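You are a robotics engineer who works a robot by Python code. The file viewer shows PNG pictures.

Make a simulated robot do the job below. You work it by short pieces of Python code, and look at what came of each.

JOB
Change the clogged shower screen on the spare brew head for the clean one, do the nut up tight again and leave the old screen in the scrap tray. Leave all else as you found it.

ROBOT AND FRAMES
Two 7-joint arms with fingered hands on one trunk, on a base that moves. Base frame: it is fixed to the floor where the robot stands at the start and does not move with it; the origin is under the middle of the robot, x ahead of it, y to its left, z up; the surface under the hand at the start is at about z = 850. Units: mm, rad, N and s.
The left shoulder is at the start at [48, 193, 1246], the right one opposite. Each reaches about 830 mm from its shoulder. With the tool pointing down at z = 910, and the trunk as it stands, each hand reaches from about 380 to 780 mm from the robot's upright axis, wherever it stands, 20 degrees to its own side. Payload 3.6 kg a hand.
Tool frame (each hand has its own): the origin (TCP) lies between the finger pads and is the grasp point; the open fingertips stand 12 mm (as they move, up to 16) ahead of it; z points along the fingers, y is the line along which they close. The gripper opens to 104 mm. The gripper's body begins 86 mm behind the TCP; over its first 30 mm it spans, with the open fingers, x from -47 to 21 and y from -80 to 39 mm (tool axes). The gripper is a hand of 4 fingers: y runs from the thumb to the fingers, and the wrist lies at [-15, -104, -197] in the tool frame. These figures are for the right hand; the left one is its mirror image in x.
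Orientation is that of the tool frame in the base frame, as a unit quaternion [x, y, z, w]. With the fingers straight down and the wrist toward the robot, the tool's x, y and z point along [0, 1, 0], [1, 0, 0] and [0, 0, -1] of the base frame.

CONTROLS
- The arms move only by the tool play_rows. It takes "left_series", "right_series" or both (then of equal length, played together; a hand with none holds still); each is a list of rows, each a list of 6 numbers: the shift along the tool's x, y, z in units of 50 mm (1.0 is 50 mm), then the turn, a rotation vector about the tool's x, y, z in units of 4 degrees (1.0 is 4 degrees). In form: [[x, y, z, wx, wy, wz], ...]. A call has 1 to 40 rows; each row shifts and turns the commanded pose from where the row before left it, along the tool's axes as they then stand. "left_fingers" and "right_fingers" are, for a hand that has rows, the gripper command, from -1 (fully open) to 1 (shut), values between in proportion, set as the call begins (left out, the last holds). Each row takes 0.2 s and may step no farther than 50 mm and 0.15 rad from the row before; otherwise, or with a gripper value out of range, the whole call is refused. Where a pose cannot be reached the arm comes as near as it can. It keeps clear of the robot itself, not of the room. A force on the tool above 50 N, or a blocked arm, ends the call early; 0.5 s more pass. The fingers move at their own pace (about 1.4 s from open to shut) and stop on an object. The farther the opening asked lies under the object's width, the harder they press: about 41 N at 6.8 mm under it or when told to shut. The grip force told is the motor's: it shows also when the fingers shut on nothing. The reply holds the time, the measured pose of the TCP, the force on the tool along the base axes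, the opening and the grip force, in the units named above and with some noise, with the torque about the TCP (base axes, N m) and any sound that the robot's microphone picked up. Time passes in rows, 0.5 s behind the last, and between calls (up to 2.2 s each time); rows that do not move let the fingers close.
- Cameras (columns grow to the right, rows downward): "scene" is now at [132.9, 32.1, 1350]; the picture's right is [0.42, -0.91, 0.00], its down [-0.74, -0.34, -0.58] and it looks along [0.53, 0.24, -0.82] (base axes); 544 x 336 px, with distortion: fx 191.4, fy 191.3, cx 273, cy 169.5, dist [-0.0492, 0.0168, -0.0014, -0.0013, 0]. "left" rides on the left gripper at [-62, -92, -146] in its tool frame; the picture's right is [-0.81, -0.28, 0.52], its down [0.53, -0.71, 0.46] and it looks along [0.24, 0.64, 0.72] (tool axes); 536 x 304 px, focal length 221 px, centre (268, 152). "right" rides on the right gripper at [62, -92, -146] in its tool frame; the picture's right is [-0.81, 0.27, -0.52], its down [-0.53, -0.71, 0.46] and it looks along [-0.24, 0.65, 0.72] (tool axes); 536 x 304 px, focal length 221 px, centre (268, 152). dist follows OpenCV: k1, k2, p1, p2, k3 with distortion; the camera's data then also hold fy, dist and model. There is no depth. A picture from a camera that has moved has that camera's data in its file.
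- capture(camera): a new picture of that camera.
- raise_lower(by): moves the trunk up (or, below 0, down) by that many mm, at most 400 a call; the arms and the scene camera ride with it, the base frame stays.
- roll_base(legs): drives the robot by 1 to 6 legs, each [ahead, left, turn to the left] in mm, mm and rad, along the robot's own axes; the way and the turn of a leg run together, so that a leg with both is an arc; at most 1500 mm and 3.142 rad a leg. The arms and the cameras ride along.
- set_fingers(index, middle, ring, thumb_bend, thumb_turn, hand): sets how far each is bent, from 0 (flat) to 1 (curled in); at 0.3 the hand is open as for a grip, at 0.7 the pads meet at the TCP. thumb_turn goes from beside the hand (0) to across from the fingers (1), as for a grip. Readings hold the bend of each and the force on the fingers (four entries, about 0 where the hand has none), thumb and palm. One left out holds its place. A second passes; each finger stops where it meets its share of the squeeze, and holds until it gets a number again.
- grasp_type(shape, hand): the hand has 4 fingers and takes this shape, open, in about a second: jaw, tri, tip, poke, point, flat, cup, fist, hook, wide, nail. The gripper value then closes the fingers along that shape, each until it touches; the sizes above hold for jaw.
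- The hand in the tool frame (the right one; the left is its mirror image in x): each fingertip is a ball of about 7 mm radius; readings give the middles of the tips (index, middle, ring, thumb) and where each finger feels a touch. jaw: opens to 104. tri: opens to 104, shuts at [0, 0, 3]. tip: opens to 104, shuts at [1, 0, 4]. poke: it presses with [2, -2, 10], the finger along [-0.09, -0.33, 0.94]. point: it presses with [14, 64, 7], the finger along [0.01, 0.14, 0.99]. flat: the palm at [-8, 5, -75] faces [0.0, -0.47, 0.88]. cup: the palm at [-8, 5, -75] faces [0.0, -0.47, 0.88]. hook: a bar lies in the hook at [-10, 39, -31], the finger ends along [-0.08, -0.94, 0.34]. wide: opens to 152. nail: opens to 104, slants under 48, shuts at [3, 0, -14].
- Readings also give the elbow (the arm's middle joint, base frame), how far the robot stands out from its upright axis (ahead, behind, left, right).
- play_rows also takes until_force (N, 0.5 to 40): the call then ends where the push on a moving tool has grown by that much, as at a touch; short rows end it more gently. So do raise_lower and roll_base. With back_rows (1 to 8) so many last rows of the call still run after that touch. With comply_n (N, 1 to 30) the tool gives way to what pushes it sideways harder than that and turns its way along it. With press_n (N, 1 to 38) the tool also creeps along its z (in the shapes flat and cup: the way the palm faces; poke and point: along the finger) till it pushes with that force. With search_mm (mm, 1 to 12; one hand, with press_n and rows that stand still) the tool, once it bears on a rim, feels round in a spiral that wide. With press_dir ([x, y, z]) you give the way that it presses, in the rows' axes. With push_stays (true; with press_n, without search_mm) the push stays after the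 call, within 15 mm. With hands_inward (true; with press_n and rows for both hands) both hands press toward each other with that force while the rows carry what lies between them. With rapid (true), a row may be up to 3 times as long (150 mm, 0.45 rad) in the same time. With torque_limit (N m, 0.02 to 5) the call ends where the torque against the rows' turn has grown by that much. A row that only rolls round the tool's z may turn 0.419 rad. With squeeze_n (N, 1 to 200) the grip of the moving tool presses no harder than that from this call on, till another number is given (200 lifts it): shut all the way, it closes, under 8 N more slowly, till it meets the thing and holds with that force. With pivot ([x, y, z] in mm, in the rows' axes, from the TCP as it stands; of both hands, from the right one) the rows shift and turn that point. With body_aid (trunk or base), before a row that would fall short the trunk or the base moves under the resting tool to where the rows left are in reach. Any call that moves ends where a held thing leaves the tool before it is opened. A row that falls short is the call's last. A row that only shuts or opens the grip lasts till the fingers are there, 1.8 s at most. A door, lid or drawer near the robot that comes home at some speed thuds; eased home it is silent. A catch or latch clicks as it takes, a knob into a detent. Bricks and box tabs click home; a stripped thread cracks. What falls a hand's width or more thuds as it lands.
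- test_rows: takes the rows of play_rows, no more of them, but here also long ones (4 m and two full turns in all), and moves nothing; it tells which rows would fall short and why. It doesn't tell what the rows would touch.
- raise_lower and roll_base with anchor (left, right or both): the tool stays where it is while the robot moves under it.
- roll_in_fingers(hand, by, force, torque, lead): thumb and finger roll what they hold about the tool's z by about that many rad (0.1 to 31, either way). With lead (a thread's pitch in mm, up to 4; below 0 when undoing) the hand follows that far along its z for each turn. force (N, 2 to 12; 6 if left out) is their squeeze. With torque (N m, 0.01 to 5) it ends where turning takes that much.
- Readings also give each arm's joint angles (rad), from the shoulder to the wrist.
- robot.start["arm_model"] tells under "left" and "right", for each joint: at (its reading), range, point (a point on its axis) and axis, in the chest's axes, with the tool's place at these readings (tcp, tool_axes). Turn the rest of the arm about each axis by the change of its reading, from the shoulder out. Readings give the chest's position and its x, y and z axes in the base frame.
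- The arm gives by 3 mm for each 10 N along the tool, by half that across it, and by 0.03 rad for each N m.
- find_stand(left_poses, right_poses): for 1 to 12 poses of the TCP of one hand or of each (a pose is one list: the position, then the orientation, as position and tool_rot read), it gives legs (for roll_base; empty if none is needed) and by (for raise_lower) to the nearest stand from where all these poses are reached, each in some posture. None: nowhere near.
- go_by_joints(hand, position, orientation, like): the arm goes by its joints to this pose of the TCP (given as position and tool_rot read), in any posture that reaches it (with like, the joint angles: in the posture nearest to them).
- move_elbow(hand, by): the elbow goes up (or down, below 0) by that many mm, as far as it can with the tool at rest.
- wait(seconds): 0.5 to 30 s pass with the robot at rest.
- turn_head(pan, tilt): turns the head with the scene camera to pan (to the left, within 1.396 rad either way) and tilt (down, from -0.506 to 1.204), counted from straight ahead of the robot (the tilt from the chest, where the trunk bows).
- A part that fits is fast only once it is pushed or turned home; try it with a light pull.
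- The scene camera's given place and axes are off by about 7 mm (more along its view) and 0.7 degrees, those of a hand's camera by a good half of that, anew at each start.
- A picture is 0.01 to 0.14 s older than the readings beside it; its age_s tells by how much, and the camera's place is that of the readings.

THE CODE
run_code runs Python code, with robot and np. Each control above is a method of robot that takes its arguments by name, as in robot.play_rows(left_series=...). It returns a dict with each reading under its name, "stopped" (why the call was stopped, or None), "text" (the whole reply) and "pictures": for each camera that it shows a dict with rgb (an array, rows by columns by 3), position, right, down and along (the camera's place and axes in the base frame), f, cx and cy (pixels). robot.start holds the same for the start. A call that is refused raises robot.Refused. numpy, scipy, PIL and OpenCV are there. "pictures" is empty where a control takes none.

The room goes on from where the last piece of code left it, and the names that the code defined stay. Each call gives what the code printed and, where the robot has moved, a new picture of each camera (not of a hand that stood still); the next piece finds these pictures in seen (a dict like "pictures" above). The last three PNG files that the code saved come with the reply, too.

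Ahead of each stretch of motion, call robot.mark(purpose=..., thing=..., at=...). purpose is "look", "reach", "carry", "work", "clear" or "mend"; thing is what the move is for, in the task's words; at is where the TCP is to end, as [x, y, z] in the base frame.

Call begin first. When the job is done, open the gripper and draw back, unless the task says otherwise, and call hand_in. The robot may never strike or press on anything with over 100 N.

Request:
begin()

```text
The code runs in /workdir/runs/start0.
clock: 0.0
left_position: [406.9, 432.4, 1124.8]
left_tool_rot: [0.707, 0.708, -0.001, 0.0]
left_contact_force: [-0.2, 0.4, -0.3]
left_wrist_torque: [-0.02, -0.02, 0.01]
left_width: 103.7
left_grasp_force: 0.0
left_shape: jaw
left_bend: [0.3, 0.3, 0.3, 0.3, 0.97]
left_finger forces: [0.0, 0.1, 0.0, 0.1, 0.0, 0.0]
left_fingertips: [[-5.9, 57.3, 3.1], [11.0, 59.2, 5.0], [28.7, 60.3, 0.1], [0.3, -59.4, 1.7]]
left_joint angles: [0.342, 1.216, 0.565, 2.025, 1.269, -1.587, 0.246]
left_elbow: [73.7, 493.4, 1153.4]
right_position: [578.4, 59.3, 1119.4]
right_tool_rot: [0.707, 0.707, 0.001, 0.0]
right_contact_force: [0.6, 0.3, -0.1]
right_wrist_torque: [0.02, -0.01, -0.03]
right_width: 103.7
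right_grasp_force: 0.1
right_shape: jaw
right_bend: [0.3, 0.3, 0.3, 0.3, 0.97]
right_finger forces: [0.0, 0.0, 0.0, 0.0, 0.0, 0.0]
right_fingertips: [[5.9, 57.6, 2.7], [-11.0, 59.0, 3.9], [-28.3, 59.5, 0.5], [0.9, -58.6, 2.5]]
right_joint angles: [2.213, 0.168, -1.749, 1.424, -1.895, 1.297, -1.808]
right_elbow: [347.5, -215.1, 1328.2]
trunk travel left (down, up): [-472.0, 64.0]
robot x, y, heading: [-1.7, -1.3, -0.001]
stands out: [655.0, 260.0, 558.0, 282.0]
chest position: [29.2, -0.6, 1252.5]
chest axes: [[0.939, 0.0, -0.3438], [0.0, 1.0, 0.0], [0.3438, 0.0, 0.939]]
head pan, tilt: [0.429, 0.955]
at 0 s; pictures: scene, right, left
```

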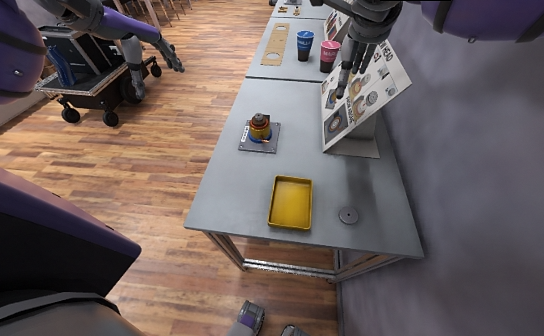

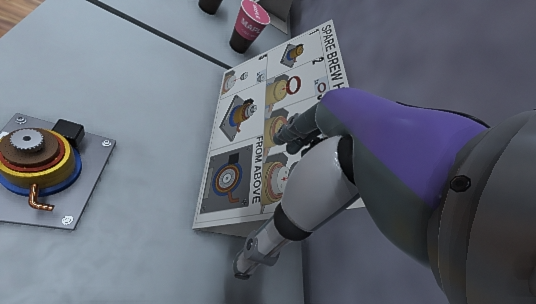

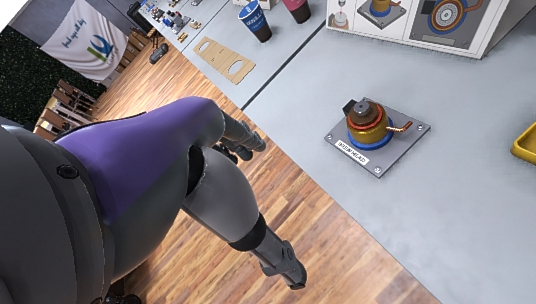

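```python
import cv2, pickle
from PIL import Image
print(robot.start.keys())
for k,v in robot.start['pictures'].items():
    print(k,{a:(b if a!='rgb' else b.shape) for a,b in v.items()})
def up(pic,name,s=3,box=None,rot=0):
    im=pic['rgb']
    if box: im=im[box[1]:box[3],box[0]:box[2]]
    im=cv2.resize(im,None,fx=s,fy=s,interpolation=cv2.INTER_CUBIC)
    if rot: im=np.rot90(im,rot)
    Image.fromarray(np.ascontiguousarray(im)).save(name)
P=robot.start['pictures']
up(P['scene'],'s.png',3)
up(P['right'],'r.png',4,(150,0,380,260),1)
up(P['left'],'l.png',3)
print(robot.start['arm_model'])
```

```text
dict_keys(['stopped', 'text', 'clock', 'left_position', 'left_tool_rot', 'left_contact_force', 'left_wrist_torque', 'left_width', 'left_grasp_force', 'left_shape', 'left_bend', 'left_finger forces', 'left_fingertips', 'left_joint angles', 'left_elbow', 'right_position', 'right_tool_rot', 'right_contact_force', 'right_wrist_torque', 'right_width', 'right_grasp_force', 'right_shape', 'right_bend', 'right_finger forces', 'right_fingertips', 'right_joint angles', 'right_elbow', 'trunk travel left (down, up)', 'robot x, y, heading', 'stands out', 'chest position', 'chest axes', 'head pan, tilt', 'pictures', 'arm_model'])
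scene {'position': array([ 132.9,   32.1, 1350. ]), 'right': array([ 0.4161, -0.9093,  0.    ]), 'down': array([-0.7424, -0.3397, -0.5774]), 'along': array([ 0.5251,  0.2403, -0.8164]), 'f': 191.4, 'cx': 273.0, 'cy': 169.5, 'fy': 191.3, 'dist': array([-0.0492,  0.0168, -0.0014, -0.0013,  0.    ]), 'model': 'radial', 'age_s': 0.049, 'rgb': (336, 544, 3)}
right {'position': array([ 486.7,  120.1, 1266.1]), 'right': array([ 0.2748, -0.811 ,  0.5165]), 'down': array([-0.7122, -0.5325, -0.4573]), 'along': array([ 0.646 , -0.2422, -0.7239]), 'f': 221.2, 'cx': 268.0, 'cy': 152.0, 'age_s': 0.019, 'rgb': (304, 536, 3)}
left {'position': array([ 316.5,  369.5, 1271.3]), 'right': array([-0.2758, -0.8101, -0.5174]), 'down': array([-0.7134,  0.5332, -0.4547]), 'along': array([ 0.6442,  0.2437, -0.7249]), 'f': 221.2, 'cx': 268.0, 'cy': 152.0, 'age_s': 0.048, 'rgb': (304, 536, 3)}
{'left': {'at': [0.34208, 1.21684, 0.56479, 2.02441, 1.26816, -1.58685, 0.24662], 'range': [[-1.15192, 2.96706], [-0.40143, 2.56563], [-2.56563, 2.56563], [0.03491, 2.51327], [-2.86234, 2.86234], [-2.00713, 2.00713], [-3.00197, 3.00197]], 'point': [[20.0, 124.6, 0.0], [20.0, 192.6, 0.0], [30.9, 280.4, -30.6], [74.6, 490.7, -79.8], [132.9, 495.1, -2.9], [233.4, 447.3, 158.3], [279.6, 447.3, 128.4]], 'axis': [[0.0, -1.0, 0.0], [0.9421, 0.0, 0.3354], [-0.1163, -0.938, 0.3266], [0.77, -0.2928, -0.5669], [-0.513, 0.2442, -0.8229], [-0.1326, -0.9697, -0.2051], [-0.8397, 0.0, 0.543]], 'slides': [False, False, False, False, False, False, False], 'tcp': [399.3, 432.3, 9.0], 'tool_axes': [[0.0, 1.0, 0.0], [0.939, -0.0001, 0.3439], [0.3439, 0.0, -0.939]]}, 'right': {'at': [2.21325, 0.1679, -1.7483, 1.42436, -1.89473, 1.29713, -1.80834], 'range': [[-1.15192, 2.96706], [-0.40143, 2.56563], [-2.56563, 2.56563], [0.03491, 2.51327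], [-2.86234, 2.86234], [-2.00713, 2.00713], [-3.00197, 3.00197]], 'point': [[20.0, -124.6, 0.0], [20.0, -192.6, 0.0], [93.9, -208.3, 55.3], [273.2, -216.5, 183.1], [327.2, -139.2, 204.3], [395.8, 44.0, 212.9], [442.0, 44.0, 183.1]], 'axis': [[0.0, -1.0, 0.0], [0.5992, 0.0, -0.8006], [0.7894, -0.1672, 0.5907], [-0.5661, 0.1742, 0.8057], [0.3503, 0.9356, 0.0438], [-0.5273, 0.2357, -0.8164], [0.84, -0.0002, -0.5426]], 'slides': [False, False, False, False, False, False, False], 'tcp': [561.8, 59.0, 63.7], 'tool_axes': [[0.0003, 1.0, 0.0002], [0.9388, -0.0004, 0.3443], [0.3443, 0.0001, -0.9388]]}}
at 0 s; pictures: s.png, r.png, l.png
```

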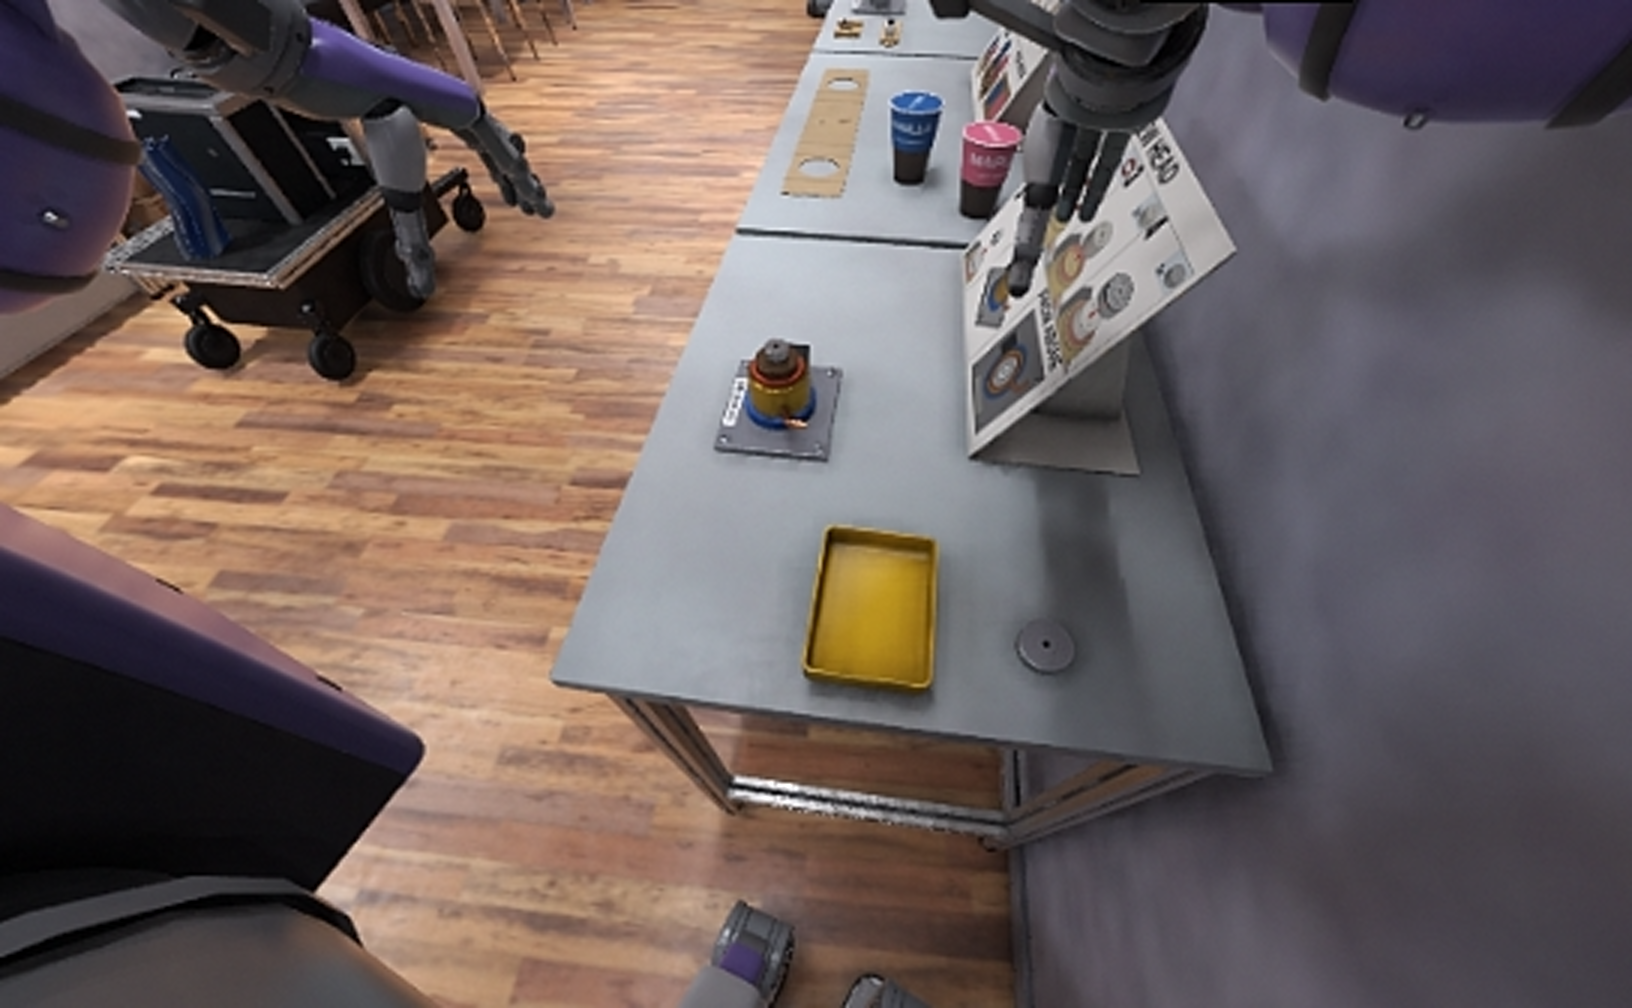

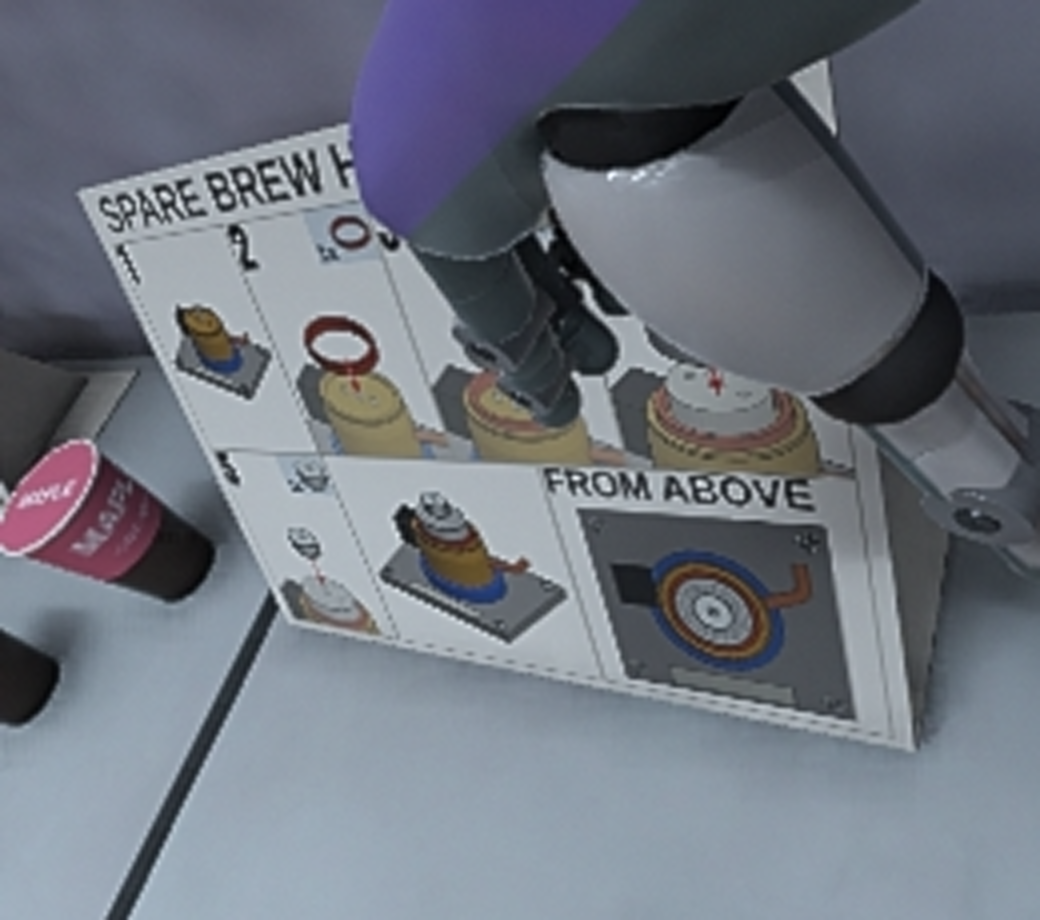

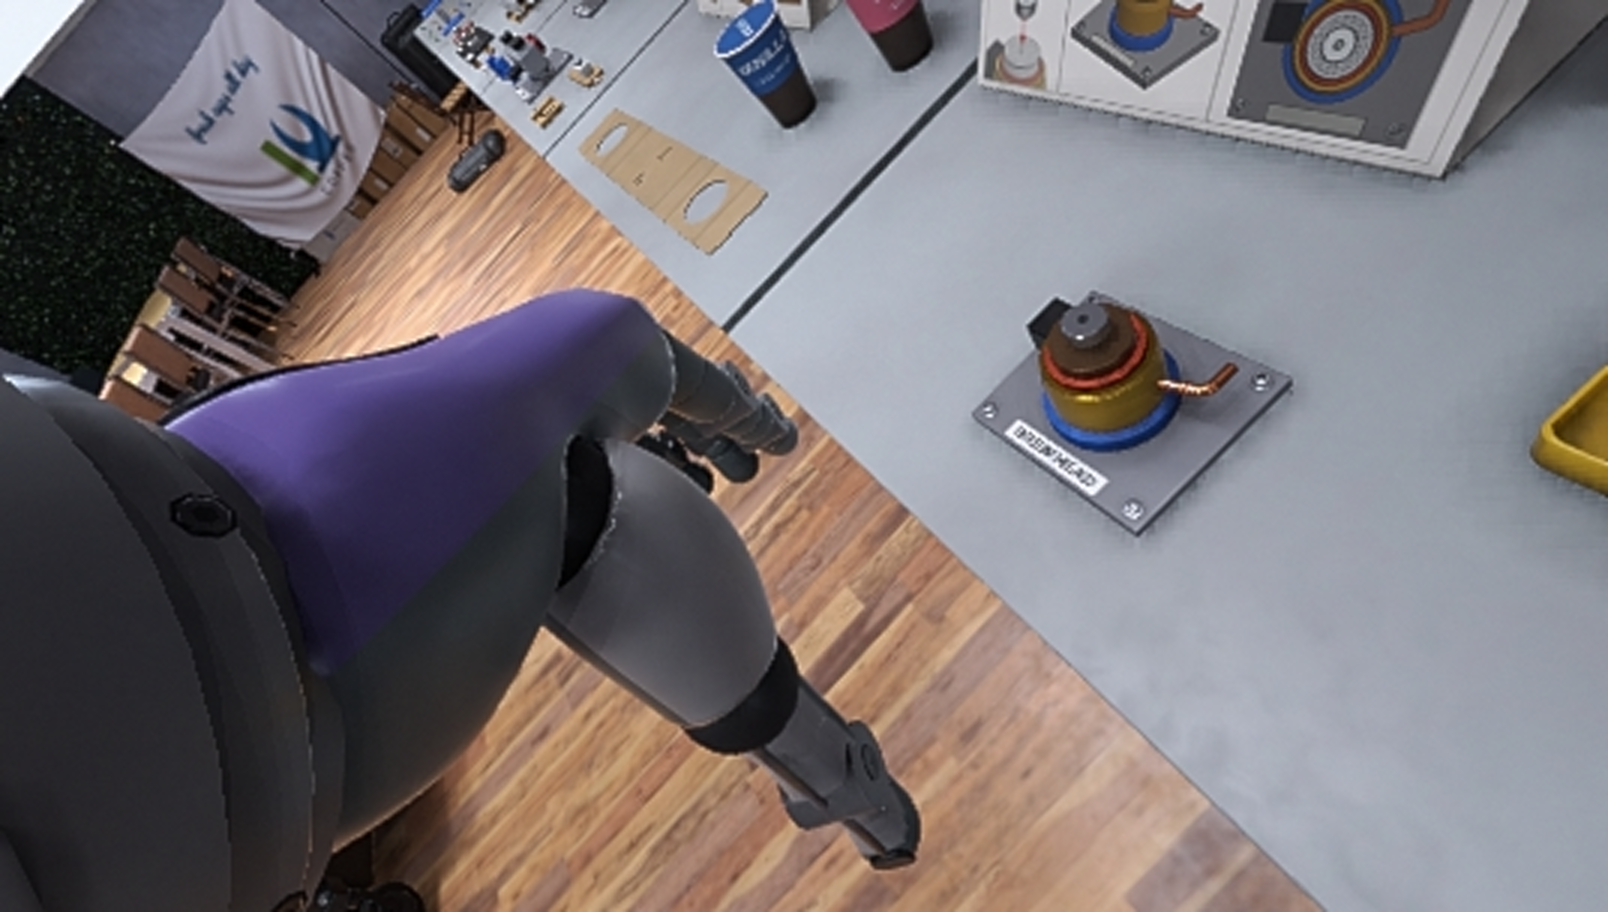

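```python
def cap(cam,n=1):
    ims=[];
    for i in range(n):
        r=robot.capture(camera=cam); p=r['pictures'][cam]; ims.append(p['rgb'].astype(float))
    p=dict(p); p['rgb']=np.clip(np.mean(ims,0),0,255).astype(np.uint8); return p
A={c:cap(c,6) for c in ['scene','left','right']}
for c in A: print(c,A[c]['position'],A[c]['along'])
up(A['right'],'r.png',8,(0,100,125,240))
up(A['left'],'l.png',8,(315,85,440,185))
up(A['scene'],'s.png',7,(230,100,380,240))
```

```text
scene [ 132.9   32.1 1350. ] [ 0.5251  0.2403 -0.8164]
left [ 316.5  369.5 1271.3] [ 0.6442  0.2437 -0.7249]
right [ 486.7  120.1 1266.1] [ 0.646  -0.2422 -0.7239]
at 0 s; pictures: r.png, l.png, s.png
```

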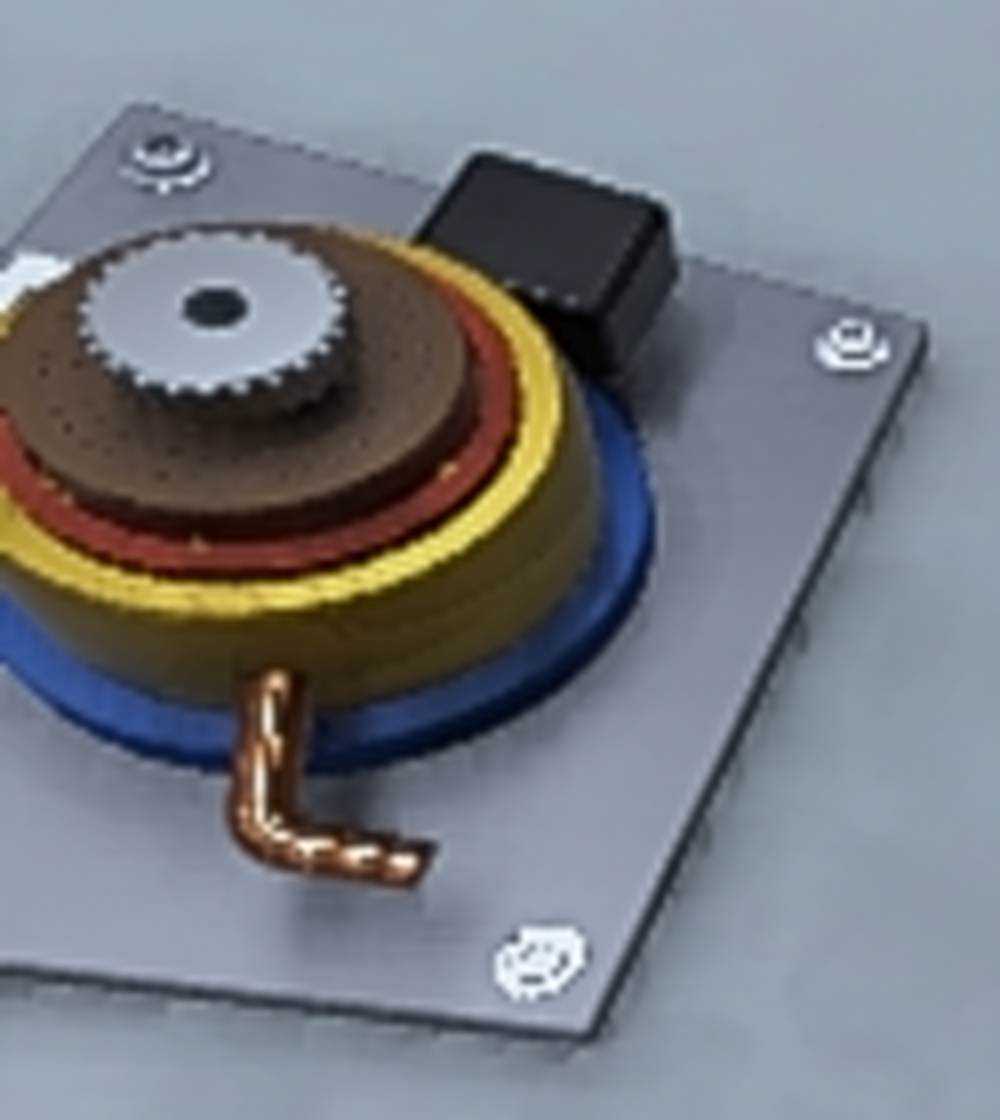

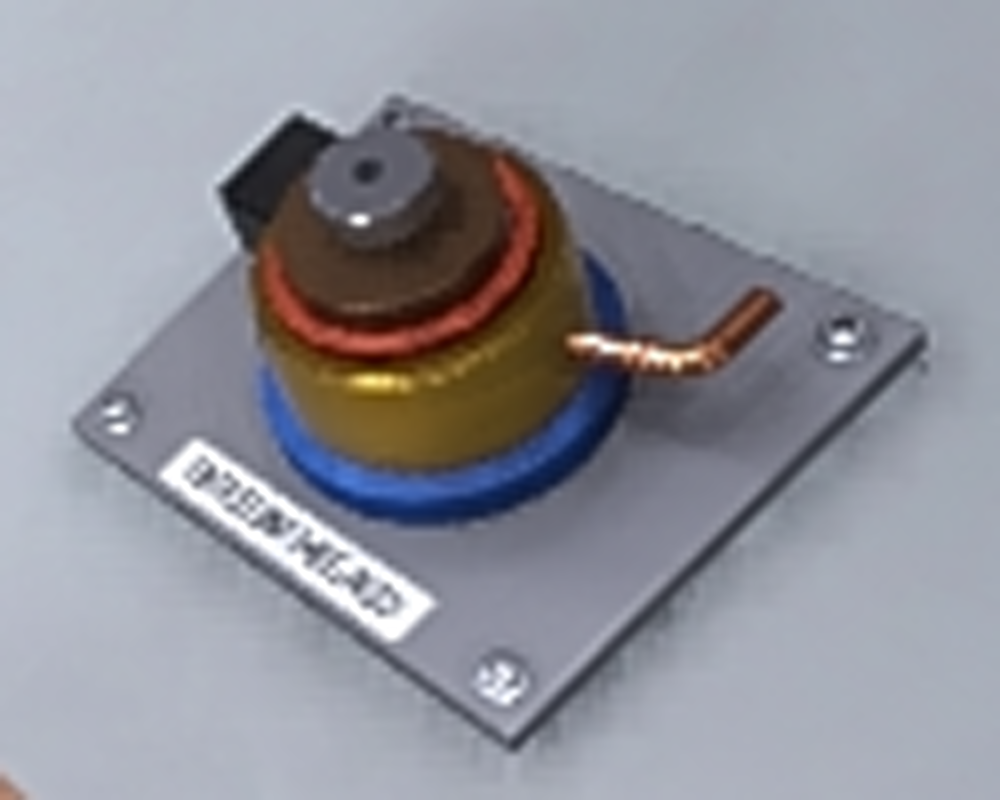

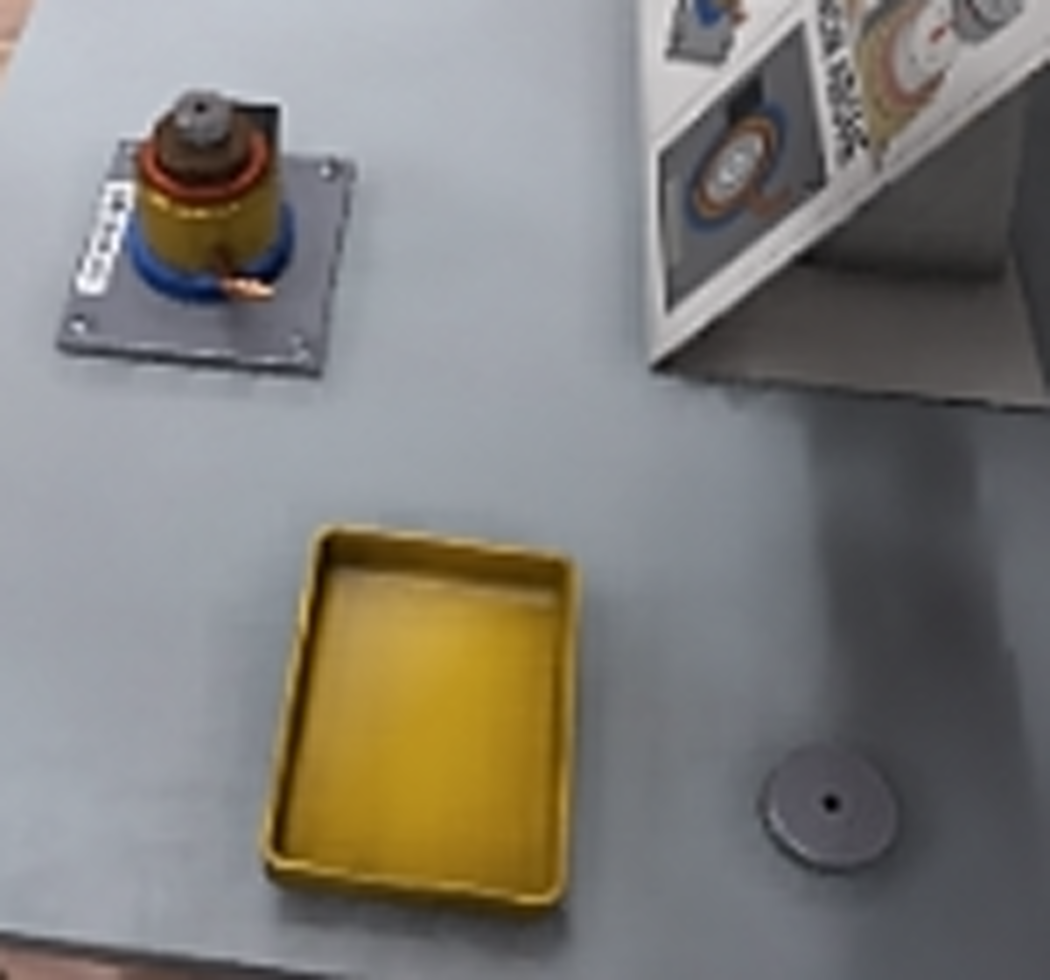

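```python
from scipy.spatial.transform import Rotation as Rot
np.set_printoptions(precision=2,suppress=True,linewidth=150)
def ray(p,u,v):
    if 'dist' in p:
        K=np.array([[p['f'],0,p['cx']],[0,p.get('fy',p['f']),p['cy']],[0,0,1]])
        x,y=cv2.undistortPoints(np.array([[[u,v]]],float),K,np.array(p['dist']))[0,0]
    else: x,y=(u-p['cx'])/p['f'],(v-p['cy'])/p['f']
    d=np.array(p['along'])+x*np.array(p['right'])+y*np.array(p['down'])
    return np.array(p['position'],float),d/np.linalg.norm(d)
def onz(p,u,v,z):
    o,d=ray(p,u,v); return o+d*(z-o[2])/d[2]
def proj(p,X):
    X=np.atleast_2d(X)-np.array(p['position'])
    c=np.c_[X@p['right'],X@p['down'],X@p['along']]
    if 'dist' in p:
        K=np.array([[p['f'],0,p['cx']],[0,p.get('fy',p['f']),p['cy']],[0,0,1]])
        return cv2.projectPoints(c,np.zeros(3),np.zeros(3),K,np.array(p['dist']))[0][:,0]
    return np.c_[p['cx']+p['f']*c[:,0]/c[:,2],p['cy']+p['f']*c[:,1]/c[:,2]]
def tri(rs):
    M=np.zeros((3,3));b=np.zeros(3)
    for o,d in rs:
        Q=np.eye(3)-np.outer(d,d);M+=Q;b+=Q@o
    X=np.linalg.solve(M,b)
    return X,np.array([np.linalg.norm(np.cross(X-o,d)) for o,d in rs])
def px(x,y,s,box): return (box[0]+(x+.5)/s-.5, box[1]+(y+.5)/s-.5)
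R_=lambda x,y:ray(A['right'],*px(x,y,8,(0,100)))
L_=lambda x,y:ray(A['left'],*px(x,y,8,(315,85)))
S_=lambda x,y:ray(A['scene'],*px(x,y,7,(230,100)))
print('nut',tri([R_(215,307),L_(367,172),S_(200,107)]),tri([R_(215,307),L_(367,172)]))
print('screw far-left',tri([R_(165,158),L_(392,113)]))
print('screw far right',tri([R_(852,342),S_(330,170)]))
print('screw near right',tri([R_(540,960),L_(843,335),S_(298,350)]))
print('screw near left',tri([L_(500,680),S_(78,327)]))
print('corner near right',tri([R_(592,1032),L_(926,332),S_(322,368)]))
for n,(x,y) in dict(clean=(830,803),t1=(320,528),t2=(580,555),t3=(565,905),t4=(265,868),board=(652,368)).items():
    print(n,[onz(A['scene'],*px(x,y,7,(230,100)),z) for z in (850,855,875)])
for n,(x,y) in dict(c1=(553,680),c2=(1270,770),c3=(738,230),c4=(965,243)).items():
    print(n,onz(A['scene'],*px(x,y,3,(0,0)),850))
```

```text
nut (array([584.02, 291.78, 938.47]), array([5.51, 3.37, 3.54])) (array([583.61, 291.14, 942.87]), array([3.96, 3.96]))
screw far-left (array([580.61, 288.85, 971.43]), array([12.63, 12.63]))
screw far right (array([679.2 , 268.55, 828.84]), array([2.91, 2.91]))
screw near right (array([538.5 , 219.59, 846.68]), array([6.44, 4.53, 4.61]))
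screw near left (array([501.19, 323.48, 849.76]), array([2.59, 2.59]))
corner near right (array([532.25, 205.35, 844.02]), array([6.59, 4.38, 2.85]))
clean [array([402.71, -73.66, 850.  ]), array([400.01, -72.6 , 855.  ]), array([389.22, -68.37, 875.  ])]
t1 [array([438.25, 163.95, 850.  ]), array([435.2 , 162.64, 855.  ]), array([422.99, 157.36, 875.  ])]
t2 [array([473.01,  53.23, 850.  ]), array([469.61,  53.02, 855.  ]), array([456.  ,  52.18, 875.  ])]
t3 [array([320.73,   9.69, 850.  ]), array([318.85,   9.92, 855.  ]), array([311.34,  10.81, 875.  ])]
t4 [array([286.95, 118.95, 850.  ]), array([285.41, 118.08, 855.  ]), array([279.25, 114.6 , 875.  ])]
board [array([591.9 ,  54.34, 850.  ]), array([587.31,  54.11, 855.  ]), array([568.95,  53.22, 875.  ])]
c1 [186.05 317.82 850.  ]
c2 [ 368.74 -270.32  850.  ]
c3 [912.29 537.33 850.  ]
c4 [1031.83  185.31  850.  ]
at 0 s; pictures: none, as the robot has not moved
```

```python
# rectify board from scene picture
p=A['scene']
bl=onz(p,*px(963,252,3,(0,0)),850); br=onz(p,*px(970,457,3,(0,0)),850)
print(bl,br)
# top right corner from scene + right
tr=tri([ray(p,*px(1237,249,3,(0,0))), ray(A['right'],364.5,207)]); print(tr)
print(onz(A['right'],192.5,228.5,850),onz(A['right'],224,72,850))
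ex=(br-bl)/np.linalg.norm(br-bl)
ey=tr[0]-br; ey-=ex*(ey@ex); H=np.linalg.norm(ey); ey/=H; W=np.linalg.norm(br-bl); print(W,H,ey)
def rect(p,o,ex,ey,W,H,s=3,m=20):
    u,v=np.meshgrid(np.arange(-m,W+m,1/s),np.arange(H+m,-m,-1/s))
    X=o+u[...,None]*ex+v[...,None]*ey
    q=proj(p,X.reshape(-1,3)).reshape(u.shape+(2,)).astype(np.float32)
    return cv2.remap(p['rgb'],q[...,0],q[...,1],cv2.INTER_CUBIC)
Image.fromarray(rect(p,bl,ex,ey,W,H)).save('s.png')
Image.fromarray(rect(A['right'],bl,ex,ey,W,H)).save('r.png')
def down(yaw):
    c,s=np.cos(yaw),np.sin(yaw)
    return Rot.from_matrix(np.array([[-s,c,0],[c,s,0],[0,0,-1]]).T)
for yaw in (0.3,0.7):
    r=robot.find_stand(right_poses=[[584,291,915]+list(down(yaw).as_quat()),[584,291,990]+list(down(yaw).as_quat()),[401,-73,862]+list(down(0).as_quat()),[368,84,870]+list(down(0.3).as_quat())],left_poses=[[584,291,930]+list(down(0).as_quat())])
    print(r)
```

```text
[1004.53  180.83  850.  ] [592.94  53.62 850.  ]
(array([ 654.68,  -88.92, 1100.66]), array([8.29, 8.29]))
[606.97  61.3  850.  ] [1020.89  190.39  850.  ]
430.80276992274946 294.4076314655149 [ 0.15 -0.5   0.85]
{'stopped': None, 'text': 'legs: [[-75.0, 225.0, 0.0]]\nby: -200.0', 'legs': [[-75.0, 225.0, 0.0]], 'by': -200.0, 'pictures': {}}
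{'stopped': None, 'text': 'legs: [[-75.0, 225.0, 0.0]]\nby: -200.0', 'legs': [[-75.0, 225.0, 0.0]], 'by': -200.0, 'pictures': {}}
at 0 s; pictures: scene, s.png, r.png
```

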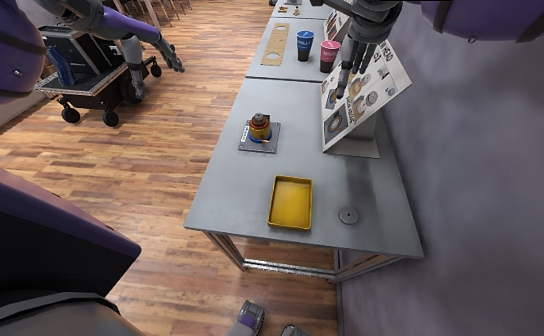

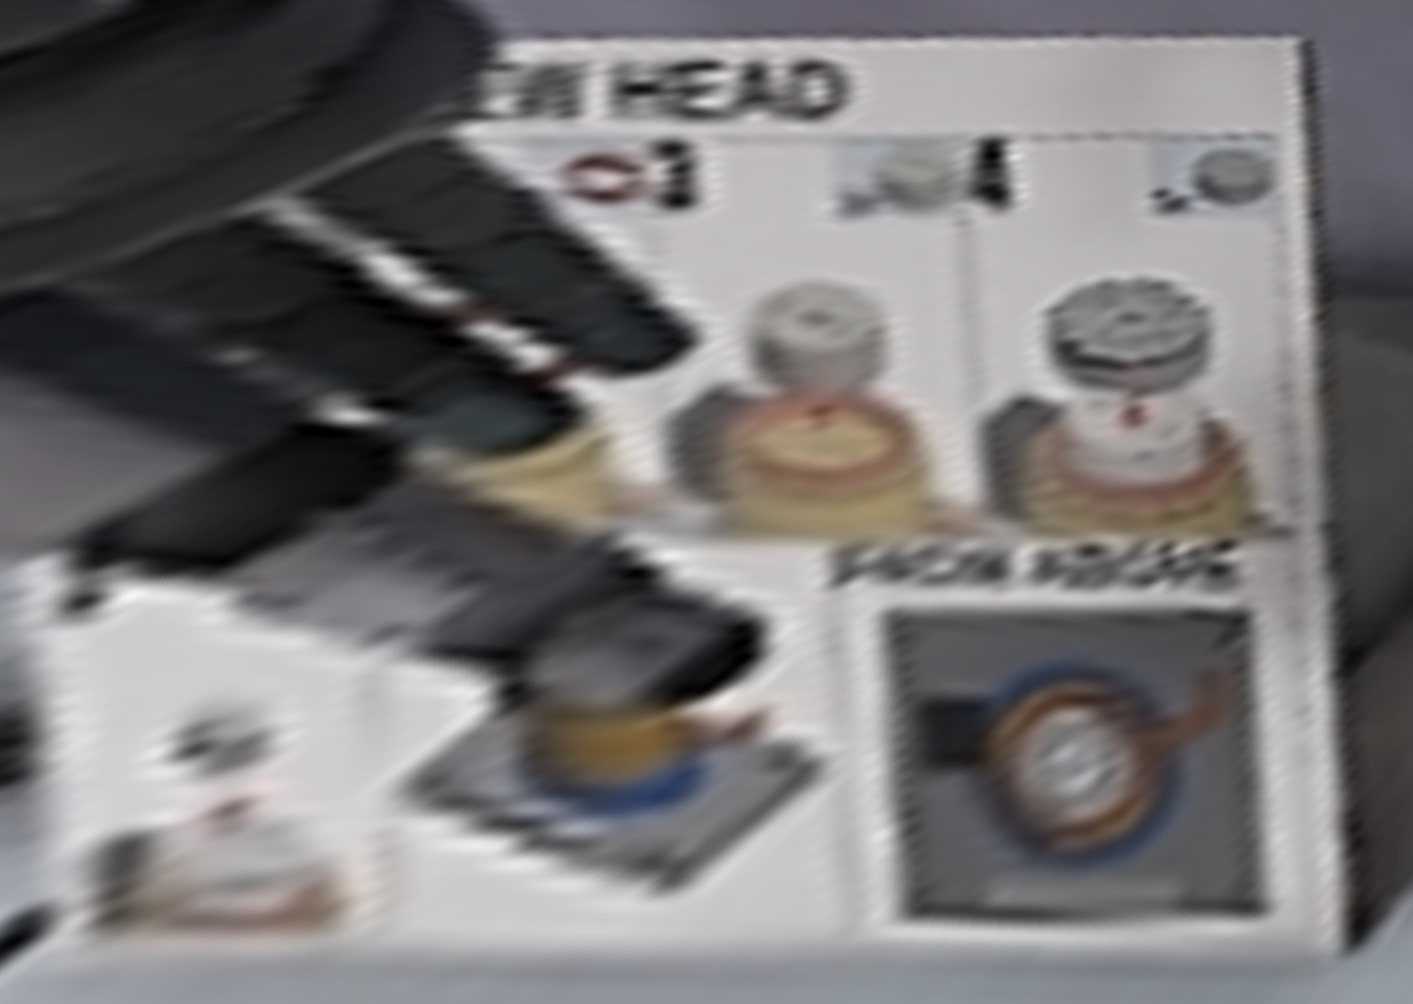

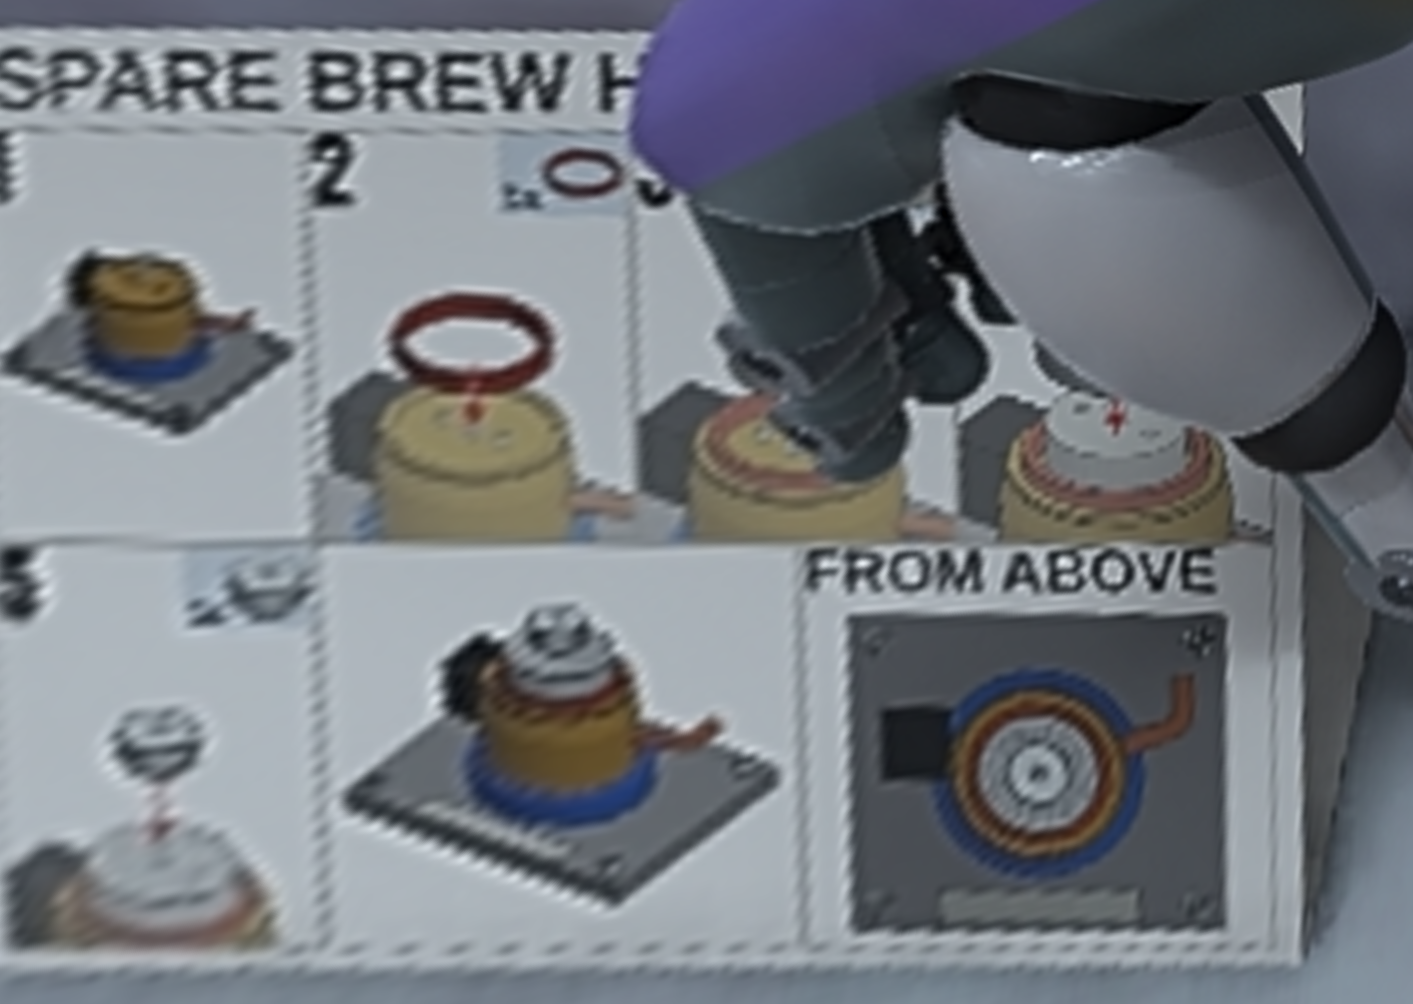

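```python
from scipy.optimize import least_squares
AM=robot.start['arm_model']
def fk(hand,q):
    m=AM[hand]; Rm=np.eye(3); t=np.zeros(3); pts=[]
    for i in range(7):
        a=np.array(m['axis'][i]); a=a/np.linalg.norm(a); p=np.array(m['point'][i])
        pts.append(Rm@p+t)
        Ri=Rot.from_rotvec(a*(q[i]-m['at'][i])).as_matrix()
        t=Rm@(p-Ri@p)+t; Rm=Rm@Ri
    return Rm@np.array(m['tcp'])+t, Rm@np.array(m['tool_axes']).T, np.array(pts)
C0=np.array(robot.start['chest position']); CA0=np.array(robot.start['chest axes']).T
def chest(base,dz=0):
    Rz=Rot.from_euler('z',base[2]).as_matrix()
    return Rz@(C0+[0,0,dz])+[base[0],base[1],0], Rz@CA0
def ik(hand,pos,R,ch,q0):
    c,Ca=ch; rg=np.array(AM[hand]['range'])
    def f(q):
        p,Rt,_=fk(hand,q)
        return np.r_[(Ca@p+c-pos),200*Rot.from_matrix((Ca@Rt).T@R.as_matrix()).as_rotvec(),0.3*(q-q0)]
    s=least_squares(f,np.clip(q0,rg[:,0]+.06,rg[:,1]-.06),bounds=(rg[:,0]+.05,rg[:,1]-.05))
    pts=fk(hand,s.x)[2]@Ca.T+c
    return s.x,np.linalg.norm(s.fun[:6]),pts
ql=np.array(robot.start['left_joint angles']); qr=np.array(robot.start['right_joint angles'])
nw=np.array([-0.289,0.957,0])
for base in [(0,0,0),(-30,100,0.3),(-45,150,0.3),(-45,150,0.45),(-60,200,0.3)]:
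    ch=chest(base); print('base',base)
    for h,pos,yaw,q0 in [('left',[584,291,938],base[2]-0.2,ql),('right',[584,291,920],0.6,qr),('right',[368,84,865],0.3,qr),('right',[401,-73,860],0.0,qr)]:
        q,e,pts=ik(h,np.array(pos,float),down(yaw),ch,q0); print(h,pos,q,round(e,1),'elbow',pts[3],'wall',round(pts[3]@nw+365))
```

```text
base (0, 0, 0)
left [584, 291, 938] [ 0.92  0.59 -0.23  1.55  0.69 -1.34 -0.01] 0.0 elbow [ 213.57  360.12 1039.41] wall 648
right [584, 291, 920] [ 1.62 -0.35 -1.57  0.7  -2.24  0.75 -2.47] 37.3 elbow [ 317.75  -58.47 1160.34] wall 217
right [368, 84, 865] [ 1.73  0.16 -2.04  2.01 -2.64  1.35 -1.28] 0.0 elbow [ 351.6  -217.22 1171.86] wall 56
right [401, -73, 860] [ 1.72  0.61 -2.07  2.18 -2.75  1.35 -1.22] 0.0 elbow [ 310.08 -350.92 1177.6 ] wall -60
base (-30, 100, 0.3)
left [584, 291, 938] [ 1.21 -0.01 -0.55  1.18  0.21 -1.32  0.34] 0.0 elbow [ 205.17  353.15 1059.7 ] wall 644
right [584, 291, 920] [ 1.84  0.24 -1.9   1.14 -2.02  0.74 -2.24] 0.0 elbow [ 380.95  -23.37 1212.24] wall 233
right [368, 84, 865] [ 2.02  0.65 -2.46  2.32 -2.81  1.22 -0.98] 3.0 elbow [ 373.58 -158.76 1247.93] wall 105
right [401, -73, 860] [ 0.26  1.21 -0.48  2.31 -2.81  1.21 -1.83] 8.5 elbow [ 172.57 -340.79 1122.48] wall -11
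base (-45, 150, 0.3)
left [584, 291, 938] [ 1.25 -0.13 -0.59  1.05  0.15 -1.28  0.4 ] 0.0 elbow [ 205.51  369.56 1074.19] wall 659
right [584, 291, 920] [ 1.86  0.37 -1.91  1.23 -2.01  0.71 -2.28] 0.0 elbow [ 369.92  -15.55 1216.61] wall 243
right [368, 84, 865] [ 1.3   1.11 -1.61  2.33 -2.81  1.22 -1.67] 8.0 elbow [ 263.69 -236.49 1149.87] wall 62
right [401, -73, 860] [-0.09  1.27 -0.14  2.25 -2.81  1.04 -1.87] 0.0 elbow [ 131.36 -308.39 1146.24] wall 32
base (-45, 150, 0.45)
left [584, 291, 938] [ 1.35 -0.35 -0.65  0.76  0.05 -1.18  0.54] 0.0 elbow [ 197.65  342.78 1110.93] wall 636
right [584, 291, 920] [ 1.89  0.6  -1.95  1.4  -2.11  0.72 -2.14] 0.0 elbow [ 394.39  -23.65 1227.13] wall 228
right [368, 84, 865] [ 0.38  1.17 -0.62  2.4  -2.81  1.26 -1.92] 14.3 elbow [ 228.6  -243.41 1107.65] wall 66
right [401, -73, 860] [ 2.17  1.82 -2.52  2.29 -2.81  0.91 -1.68] 9.6 elbow [ 168.11 -302.15 1208.17] wall 27
base (-60, 200, 0.3)
left [584, 291, 938] [ 1.32 -0.26 -0.61  0.86  0.09 -1.21  0.47] 0.0 elbow [ 205.08  382.61 1097.93] wall 672
right [584, 291, 920] [ 1.86  0.49 -1.91  1.28 -1.98  0.67 -2.37] 0.0 elbow [ 353.36   -4.03 1219.09] wall 259
right [368, 84, 865] [ 0.24  0.98 -0.39  2.32 -2.81  1.21 -2.26] 0.2 elbow [ 124.76 -210.   1060.97] wall 128
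right [401, -73, 860] [ 2.16  1.62 -2.51  2.15 -2.81  0.77 -1.66] 0.0 elbow [ 140.75 -267.23 1222.72] wall 69
at 0 s; pictures: none, as the robot has not moved
```

```python
from scipy.spatial.transform import Slerp
from scipy.interpolate import PchipInterpolator
ST=dict(robot.start)
def pose(r=None,h='left'):
    r=r or ST
    return np.array(r[h+'_position'],float),Rot.from_quat(r[h+'_tool_rot'])
def mkrows(p0,R0,wps,R1=None,step=32,rstep=0.11,nmin=2,ease=True):
    pts=np.array([p0]+[np.array(w,float) for w in wps]); R1=R1 if R1 is not None else R0
    d=np.r_[0,np.cumsum(np.maximum(np.linalg.norm(np.diff(pts,axis=0),axis=1),1e-6))]
    sp=PchipInterpolator(d,pts) if len(pts)>2 else (lambda s: pts[0]+np.outer(s/d[-1],pts[1]-pts[0]))
    ang=(R0.inv()*R1).magnitude()
    k=1.3 if ease else 1
    n=int(max(nmin,np.ceil(k*d[-1]/step),np.ceil(k*ang/rstep)))
    t=np.arange(1,n+1)/n
    s=0.5*t+0.5*(t*t*(3-2*t)) if ease else t
    Ps=sp(s*d[-1]); Rs=Slerp([0,1],Rot.concatenate([R0,R1]))(np.clip(s,0,1))
    rows=[];p,R=p0,R0
    for i in range(n):
        rows.append(list(R.inv().apply(Ps[i]-p)/50)+list((R.inv()*Rs[i]).as_rotvec()/np.radians(4)))
        p,R=Ps[i],Rs[i]
    return [[float(x) for x in r] for r in rows]
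p0,R0=pose()
rows=[];p,R=p0,R0
for w,y in [([584,291,940],0),([584,291,990],0),([368,84,930],-0.3),([368,84,865],-0.3),([368,84,930],-0.3),([401,-73,900],-0.6),([401,-73,855],-0.6),([401,-73,920],-0.6),([400,130,980],-0.3),([584,291,990],0)]:
    rows+=mkrows(p,R,[w],down(y),step=1000,rstep=3,nmin=1); p,R=np.array(w,float),down(y)
print(robot.test_rows(left_series=rows)['text'])
q=ql;ch=chest((0,0,0))
for w,y in [([584,291,940],0),([368,84,865],0),([368,84,865],-0.3),([401,-73,855],-0.3),([401,-73,855],-0.6),([401,-73,855],-0.9)]:
    q,e,pts=ik('left',np.array(w,float),down(y),ch,q); print(w,y,q,round(e,1),pts[3],pts[5])
```

```text
every row is in reach
left fingertips at the last pose, as now bent (base frame): [[642.0, 285.0, 986.0], [644.0, 302.0, 986.0], [645.0, 319.0, 990.0], [525.0, 291.0, 987.0]]
[584, 291, 940] 0 [ 0.91  0.57 -0.24  1.6   0.53 -1.38  0.22] 0.0 [ 213.33  353.68 1034.14] [ 479.57  306.   1137.24]
[368, 84, 865] 0 [ 0.35  0.35 -0.61  2.3  -0.12 -1.59  0.68] 0.0 [ 72.26 282.96 946.72] [ 263.57   98.99 1062.24]
[368, 84, 865] -0.3 [ 0.38  0.48 -0.58  2.31  0.15 -1.44  0.49] 0.0 [ 81.92 322.96 962.95] [ 272.66  129.18 1062.24]
[401, -73, 855] -0.3 [ 0.59  0.05 -0.85  1.93 -0.13 -1.5   0.56] 0.0 [141.04 185.48 946.45] [ 305.66  -27.82 1052.24]
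[401, -73, 855] -0.6 [ 0.65  0.15 -0.84  1.94  0.14 -1.4   0.33] 0.0 [159.38 215.62 953.67] [ 323.27   -1.66 1052.24]
[401, -73, 855] -0.9 [ 0.73  0.22 -0.84  1.9   0.42 -1.32  0.06] 0.0 [180.79 238.06 965.54] [ 347.83   18.13 1052.24]
at 0 s; pictures: scene
```

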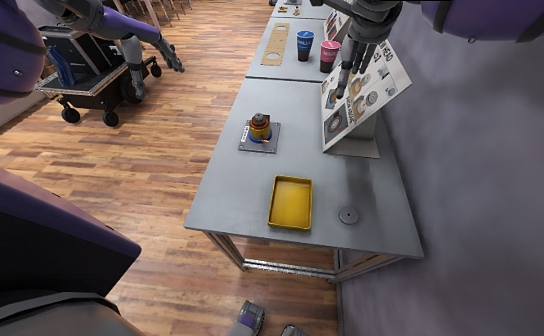

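```python
LOG=[]
def show(r,h='left'):
    global ST
    ST={**ST,**r}
    print('stopped:',r['stopped'])
    for k in ['clock',h+'_position',h+'_tool_rot',h+'_contact_force',h+'_wrist_torque',h+'_width',h+'_grasp_force',h+'_finger forces',h+'_fingertips']:
        if k in r: print(' ',k,r[k])
    known=set(robot.start.keys())
    for k in r:
        if k not in known: print('  *',k,r[k])
    LOG.append(r); return r
CP,CR=np.array([406.9,432.4,1124.8]),down(0)
def go(wps,yaw=None,fingers=None,step=32,rstep=0.11,nmin=2,tail=0,ease=True,**kw):
    global CP,CR
    R1=down(yaw) if yaw is not None else CR
    rows=mkrows(CP,CR,wps,R1,step,rstep,nmin,ease)+[[0.]*6]*tail
    if fingers is not None: kw['left_fingers']=float(fingers)
    r=robot.play_rows(left_series=rows,**kw)
    CP,CR=np.array(wps[-1],float),R1
    return show(r)
op=lambda w:1-2*w/104
robot.mark(purpose='reach',thing='nut',at=[584,291,938])
r=show(robot.grasp_type(shape='tip',hand='left'))
r=go([[584,291,1000]],fingers=op(56))
print(r['text'])
B={c:cap(c,4) for c in ['scene','left','right']}
up(B['left'],'l.png',3); up(B['right'],'r.png',4,(0,30,200,250))
```

```text
stopped: None
  clock 0.9
  left_position [406.9, 432.4, 1124.8]
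  left_tool_rot [0.707, 0.708, -0.001, 0.0]
  left_contact_force [-0.4, -0.7, -0.1]
  left_wrist_torque [-0.03, 0.0, 0.03]
  left_width 103.3
  left_grasp_force 0.2
  left_finger forces [0.0, 0.0, 0.0, 0.0, 0.0, 0.0]
  left_fingertips [[-0.5, 58.1, 3.0], [8.1, -3.3, -41.4], [25.2, -7.4, -51.8], [0.3, -59.4, 1.7]]
stopped: None
  clock 3.5
  left_position [584.4, 291.1, 1000.4]
  left_tool_rot [0.707, 0.708, -0.001, -0.001]
  left_contact_force [-0.3, -0.1, 0.1]
  left_wrist_torque [0.0, -0.01, -0.03]
  left_width 54.1
  left_grasp_force 0.1
  left_finger forces [0.1, 0.0, 0.0, 0.0, 0.0, 0.0]
  left_fingertips [[-1.5, 34.9, 2.3], [9.2, -3.9, -47.2], [25.5, -6.6, -55.1], [0.0, -35.2, 3.6]]
  * left joints allow a turn about the tool's z of [1.571, -1.222]
clock: 3.5
left_position: [584.4, 291.1, 1000.4]
left_tool_rot: [0.707, 0.708, -0.001, -0.001]
left_contact_force: [-0.3, -0.1, 0.1]
left_wrist_torque: [0.0, -0.01, -0.03]
left_width: 54.1
left_grasp_force: 0.1
left_shape: tip
left_bend: [0.49, 0.93, 0.95, 0.5, 1.0]
left_finger forces: [0.1, 0.0, 0.0, 0.0, 0.0, 0.0]
left_fingertips: [[-1.5, 34.9, 2.3], [9.2, -3.9, -47.2], [25.5, -6.6, -55.1], [0.0, -35.2, 3.6]]
left_joint angles: [1.126, 0.794, -0.527, 1.656, 0.759, -1.386, 0.433]
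left_elbow: [223.4, 404.2, 1099.3]
right_position: [578.6, 59.2, 1119.3]
right_tool_rot: [0.707, 0.707, 0.001, 0.0]
right_contact_force: [-0.1, 0.4, -0.2]
right_wrist_torque: [-0.01, 0.01, 0.0]
right_width: 103.7
right_grasp_force: 0.0
right_shape: jaw
right_bend: [0.3, 0.3, 0.3, 0.3, 0.97]
right_finger forces: [0.0, 0.1, 0.0, 0.0, 0.0, 0.1]
right_fingertips: [[5.9, 57.6, 2.7], [-11.0, 59.0, 3.9], [-28.3, 59.5, 0.5], [0.9, -58.6, 2.5]]
right_joint angles: [2.215, 0.168, -1.747, 1.424, -1.894, 1.299, -1.808]
right_elbow: [347.5, -215.1, 1328.2]
left joints allow a turn about the tool's z of: [1.571, -1.222]
trunk travel left (down, up): [-472.0, 64.0]
robot x, y, heading: [-1.7, -1.3, -0.001]
stands out: [655.0, 260.0, 482.0, 282.0]
chest position: [29.7, -0.8, 1252.0]
chest axes: [[0.9386, 0.0001, -0.345], [0.0, 1.0, 0.0002], [0.345, -0.0001, 0.9386]]
head pan, tilt: [0.429, 0.955]
at 4 s; pictures: scene, left, l.png, r.png
```

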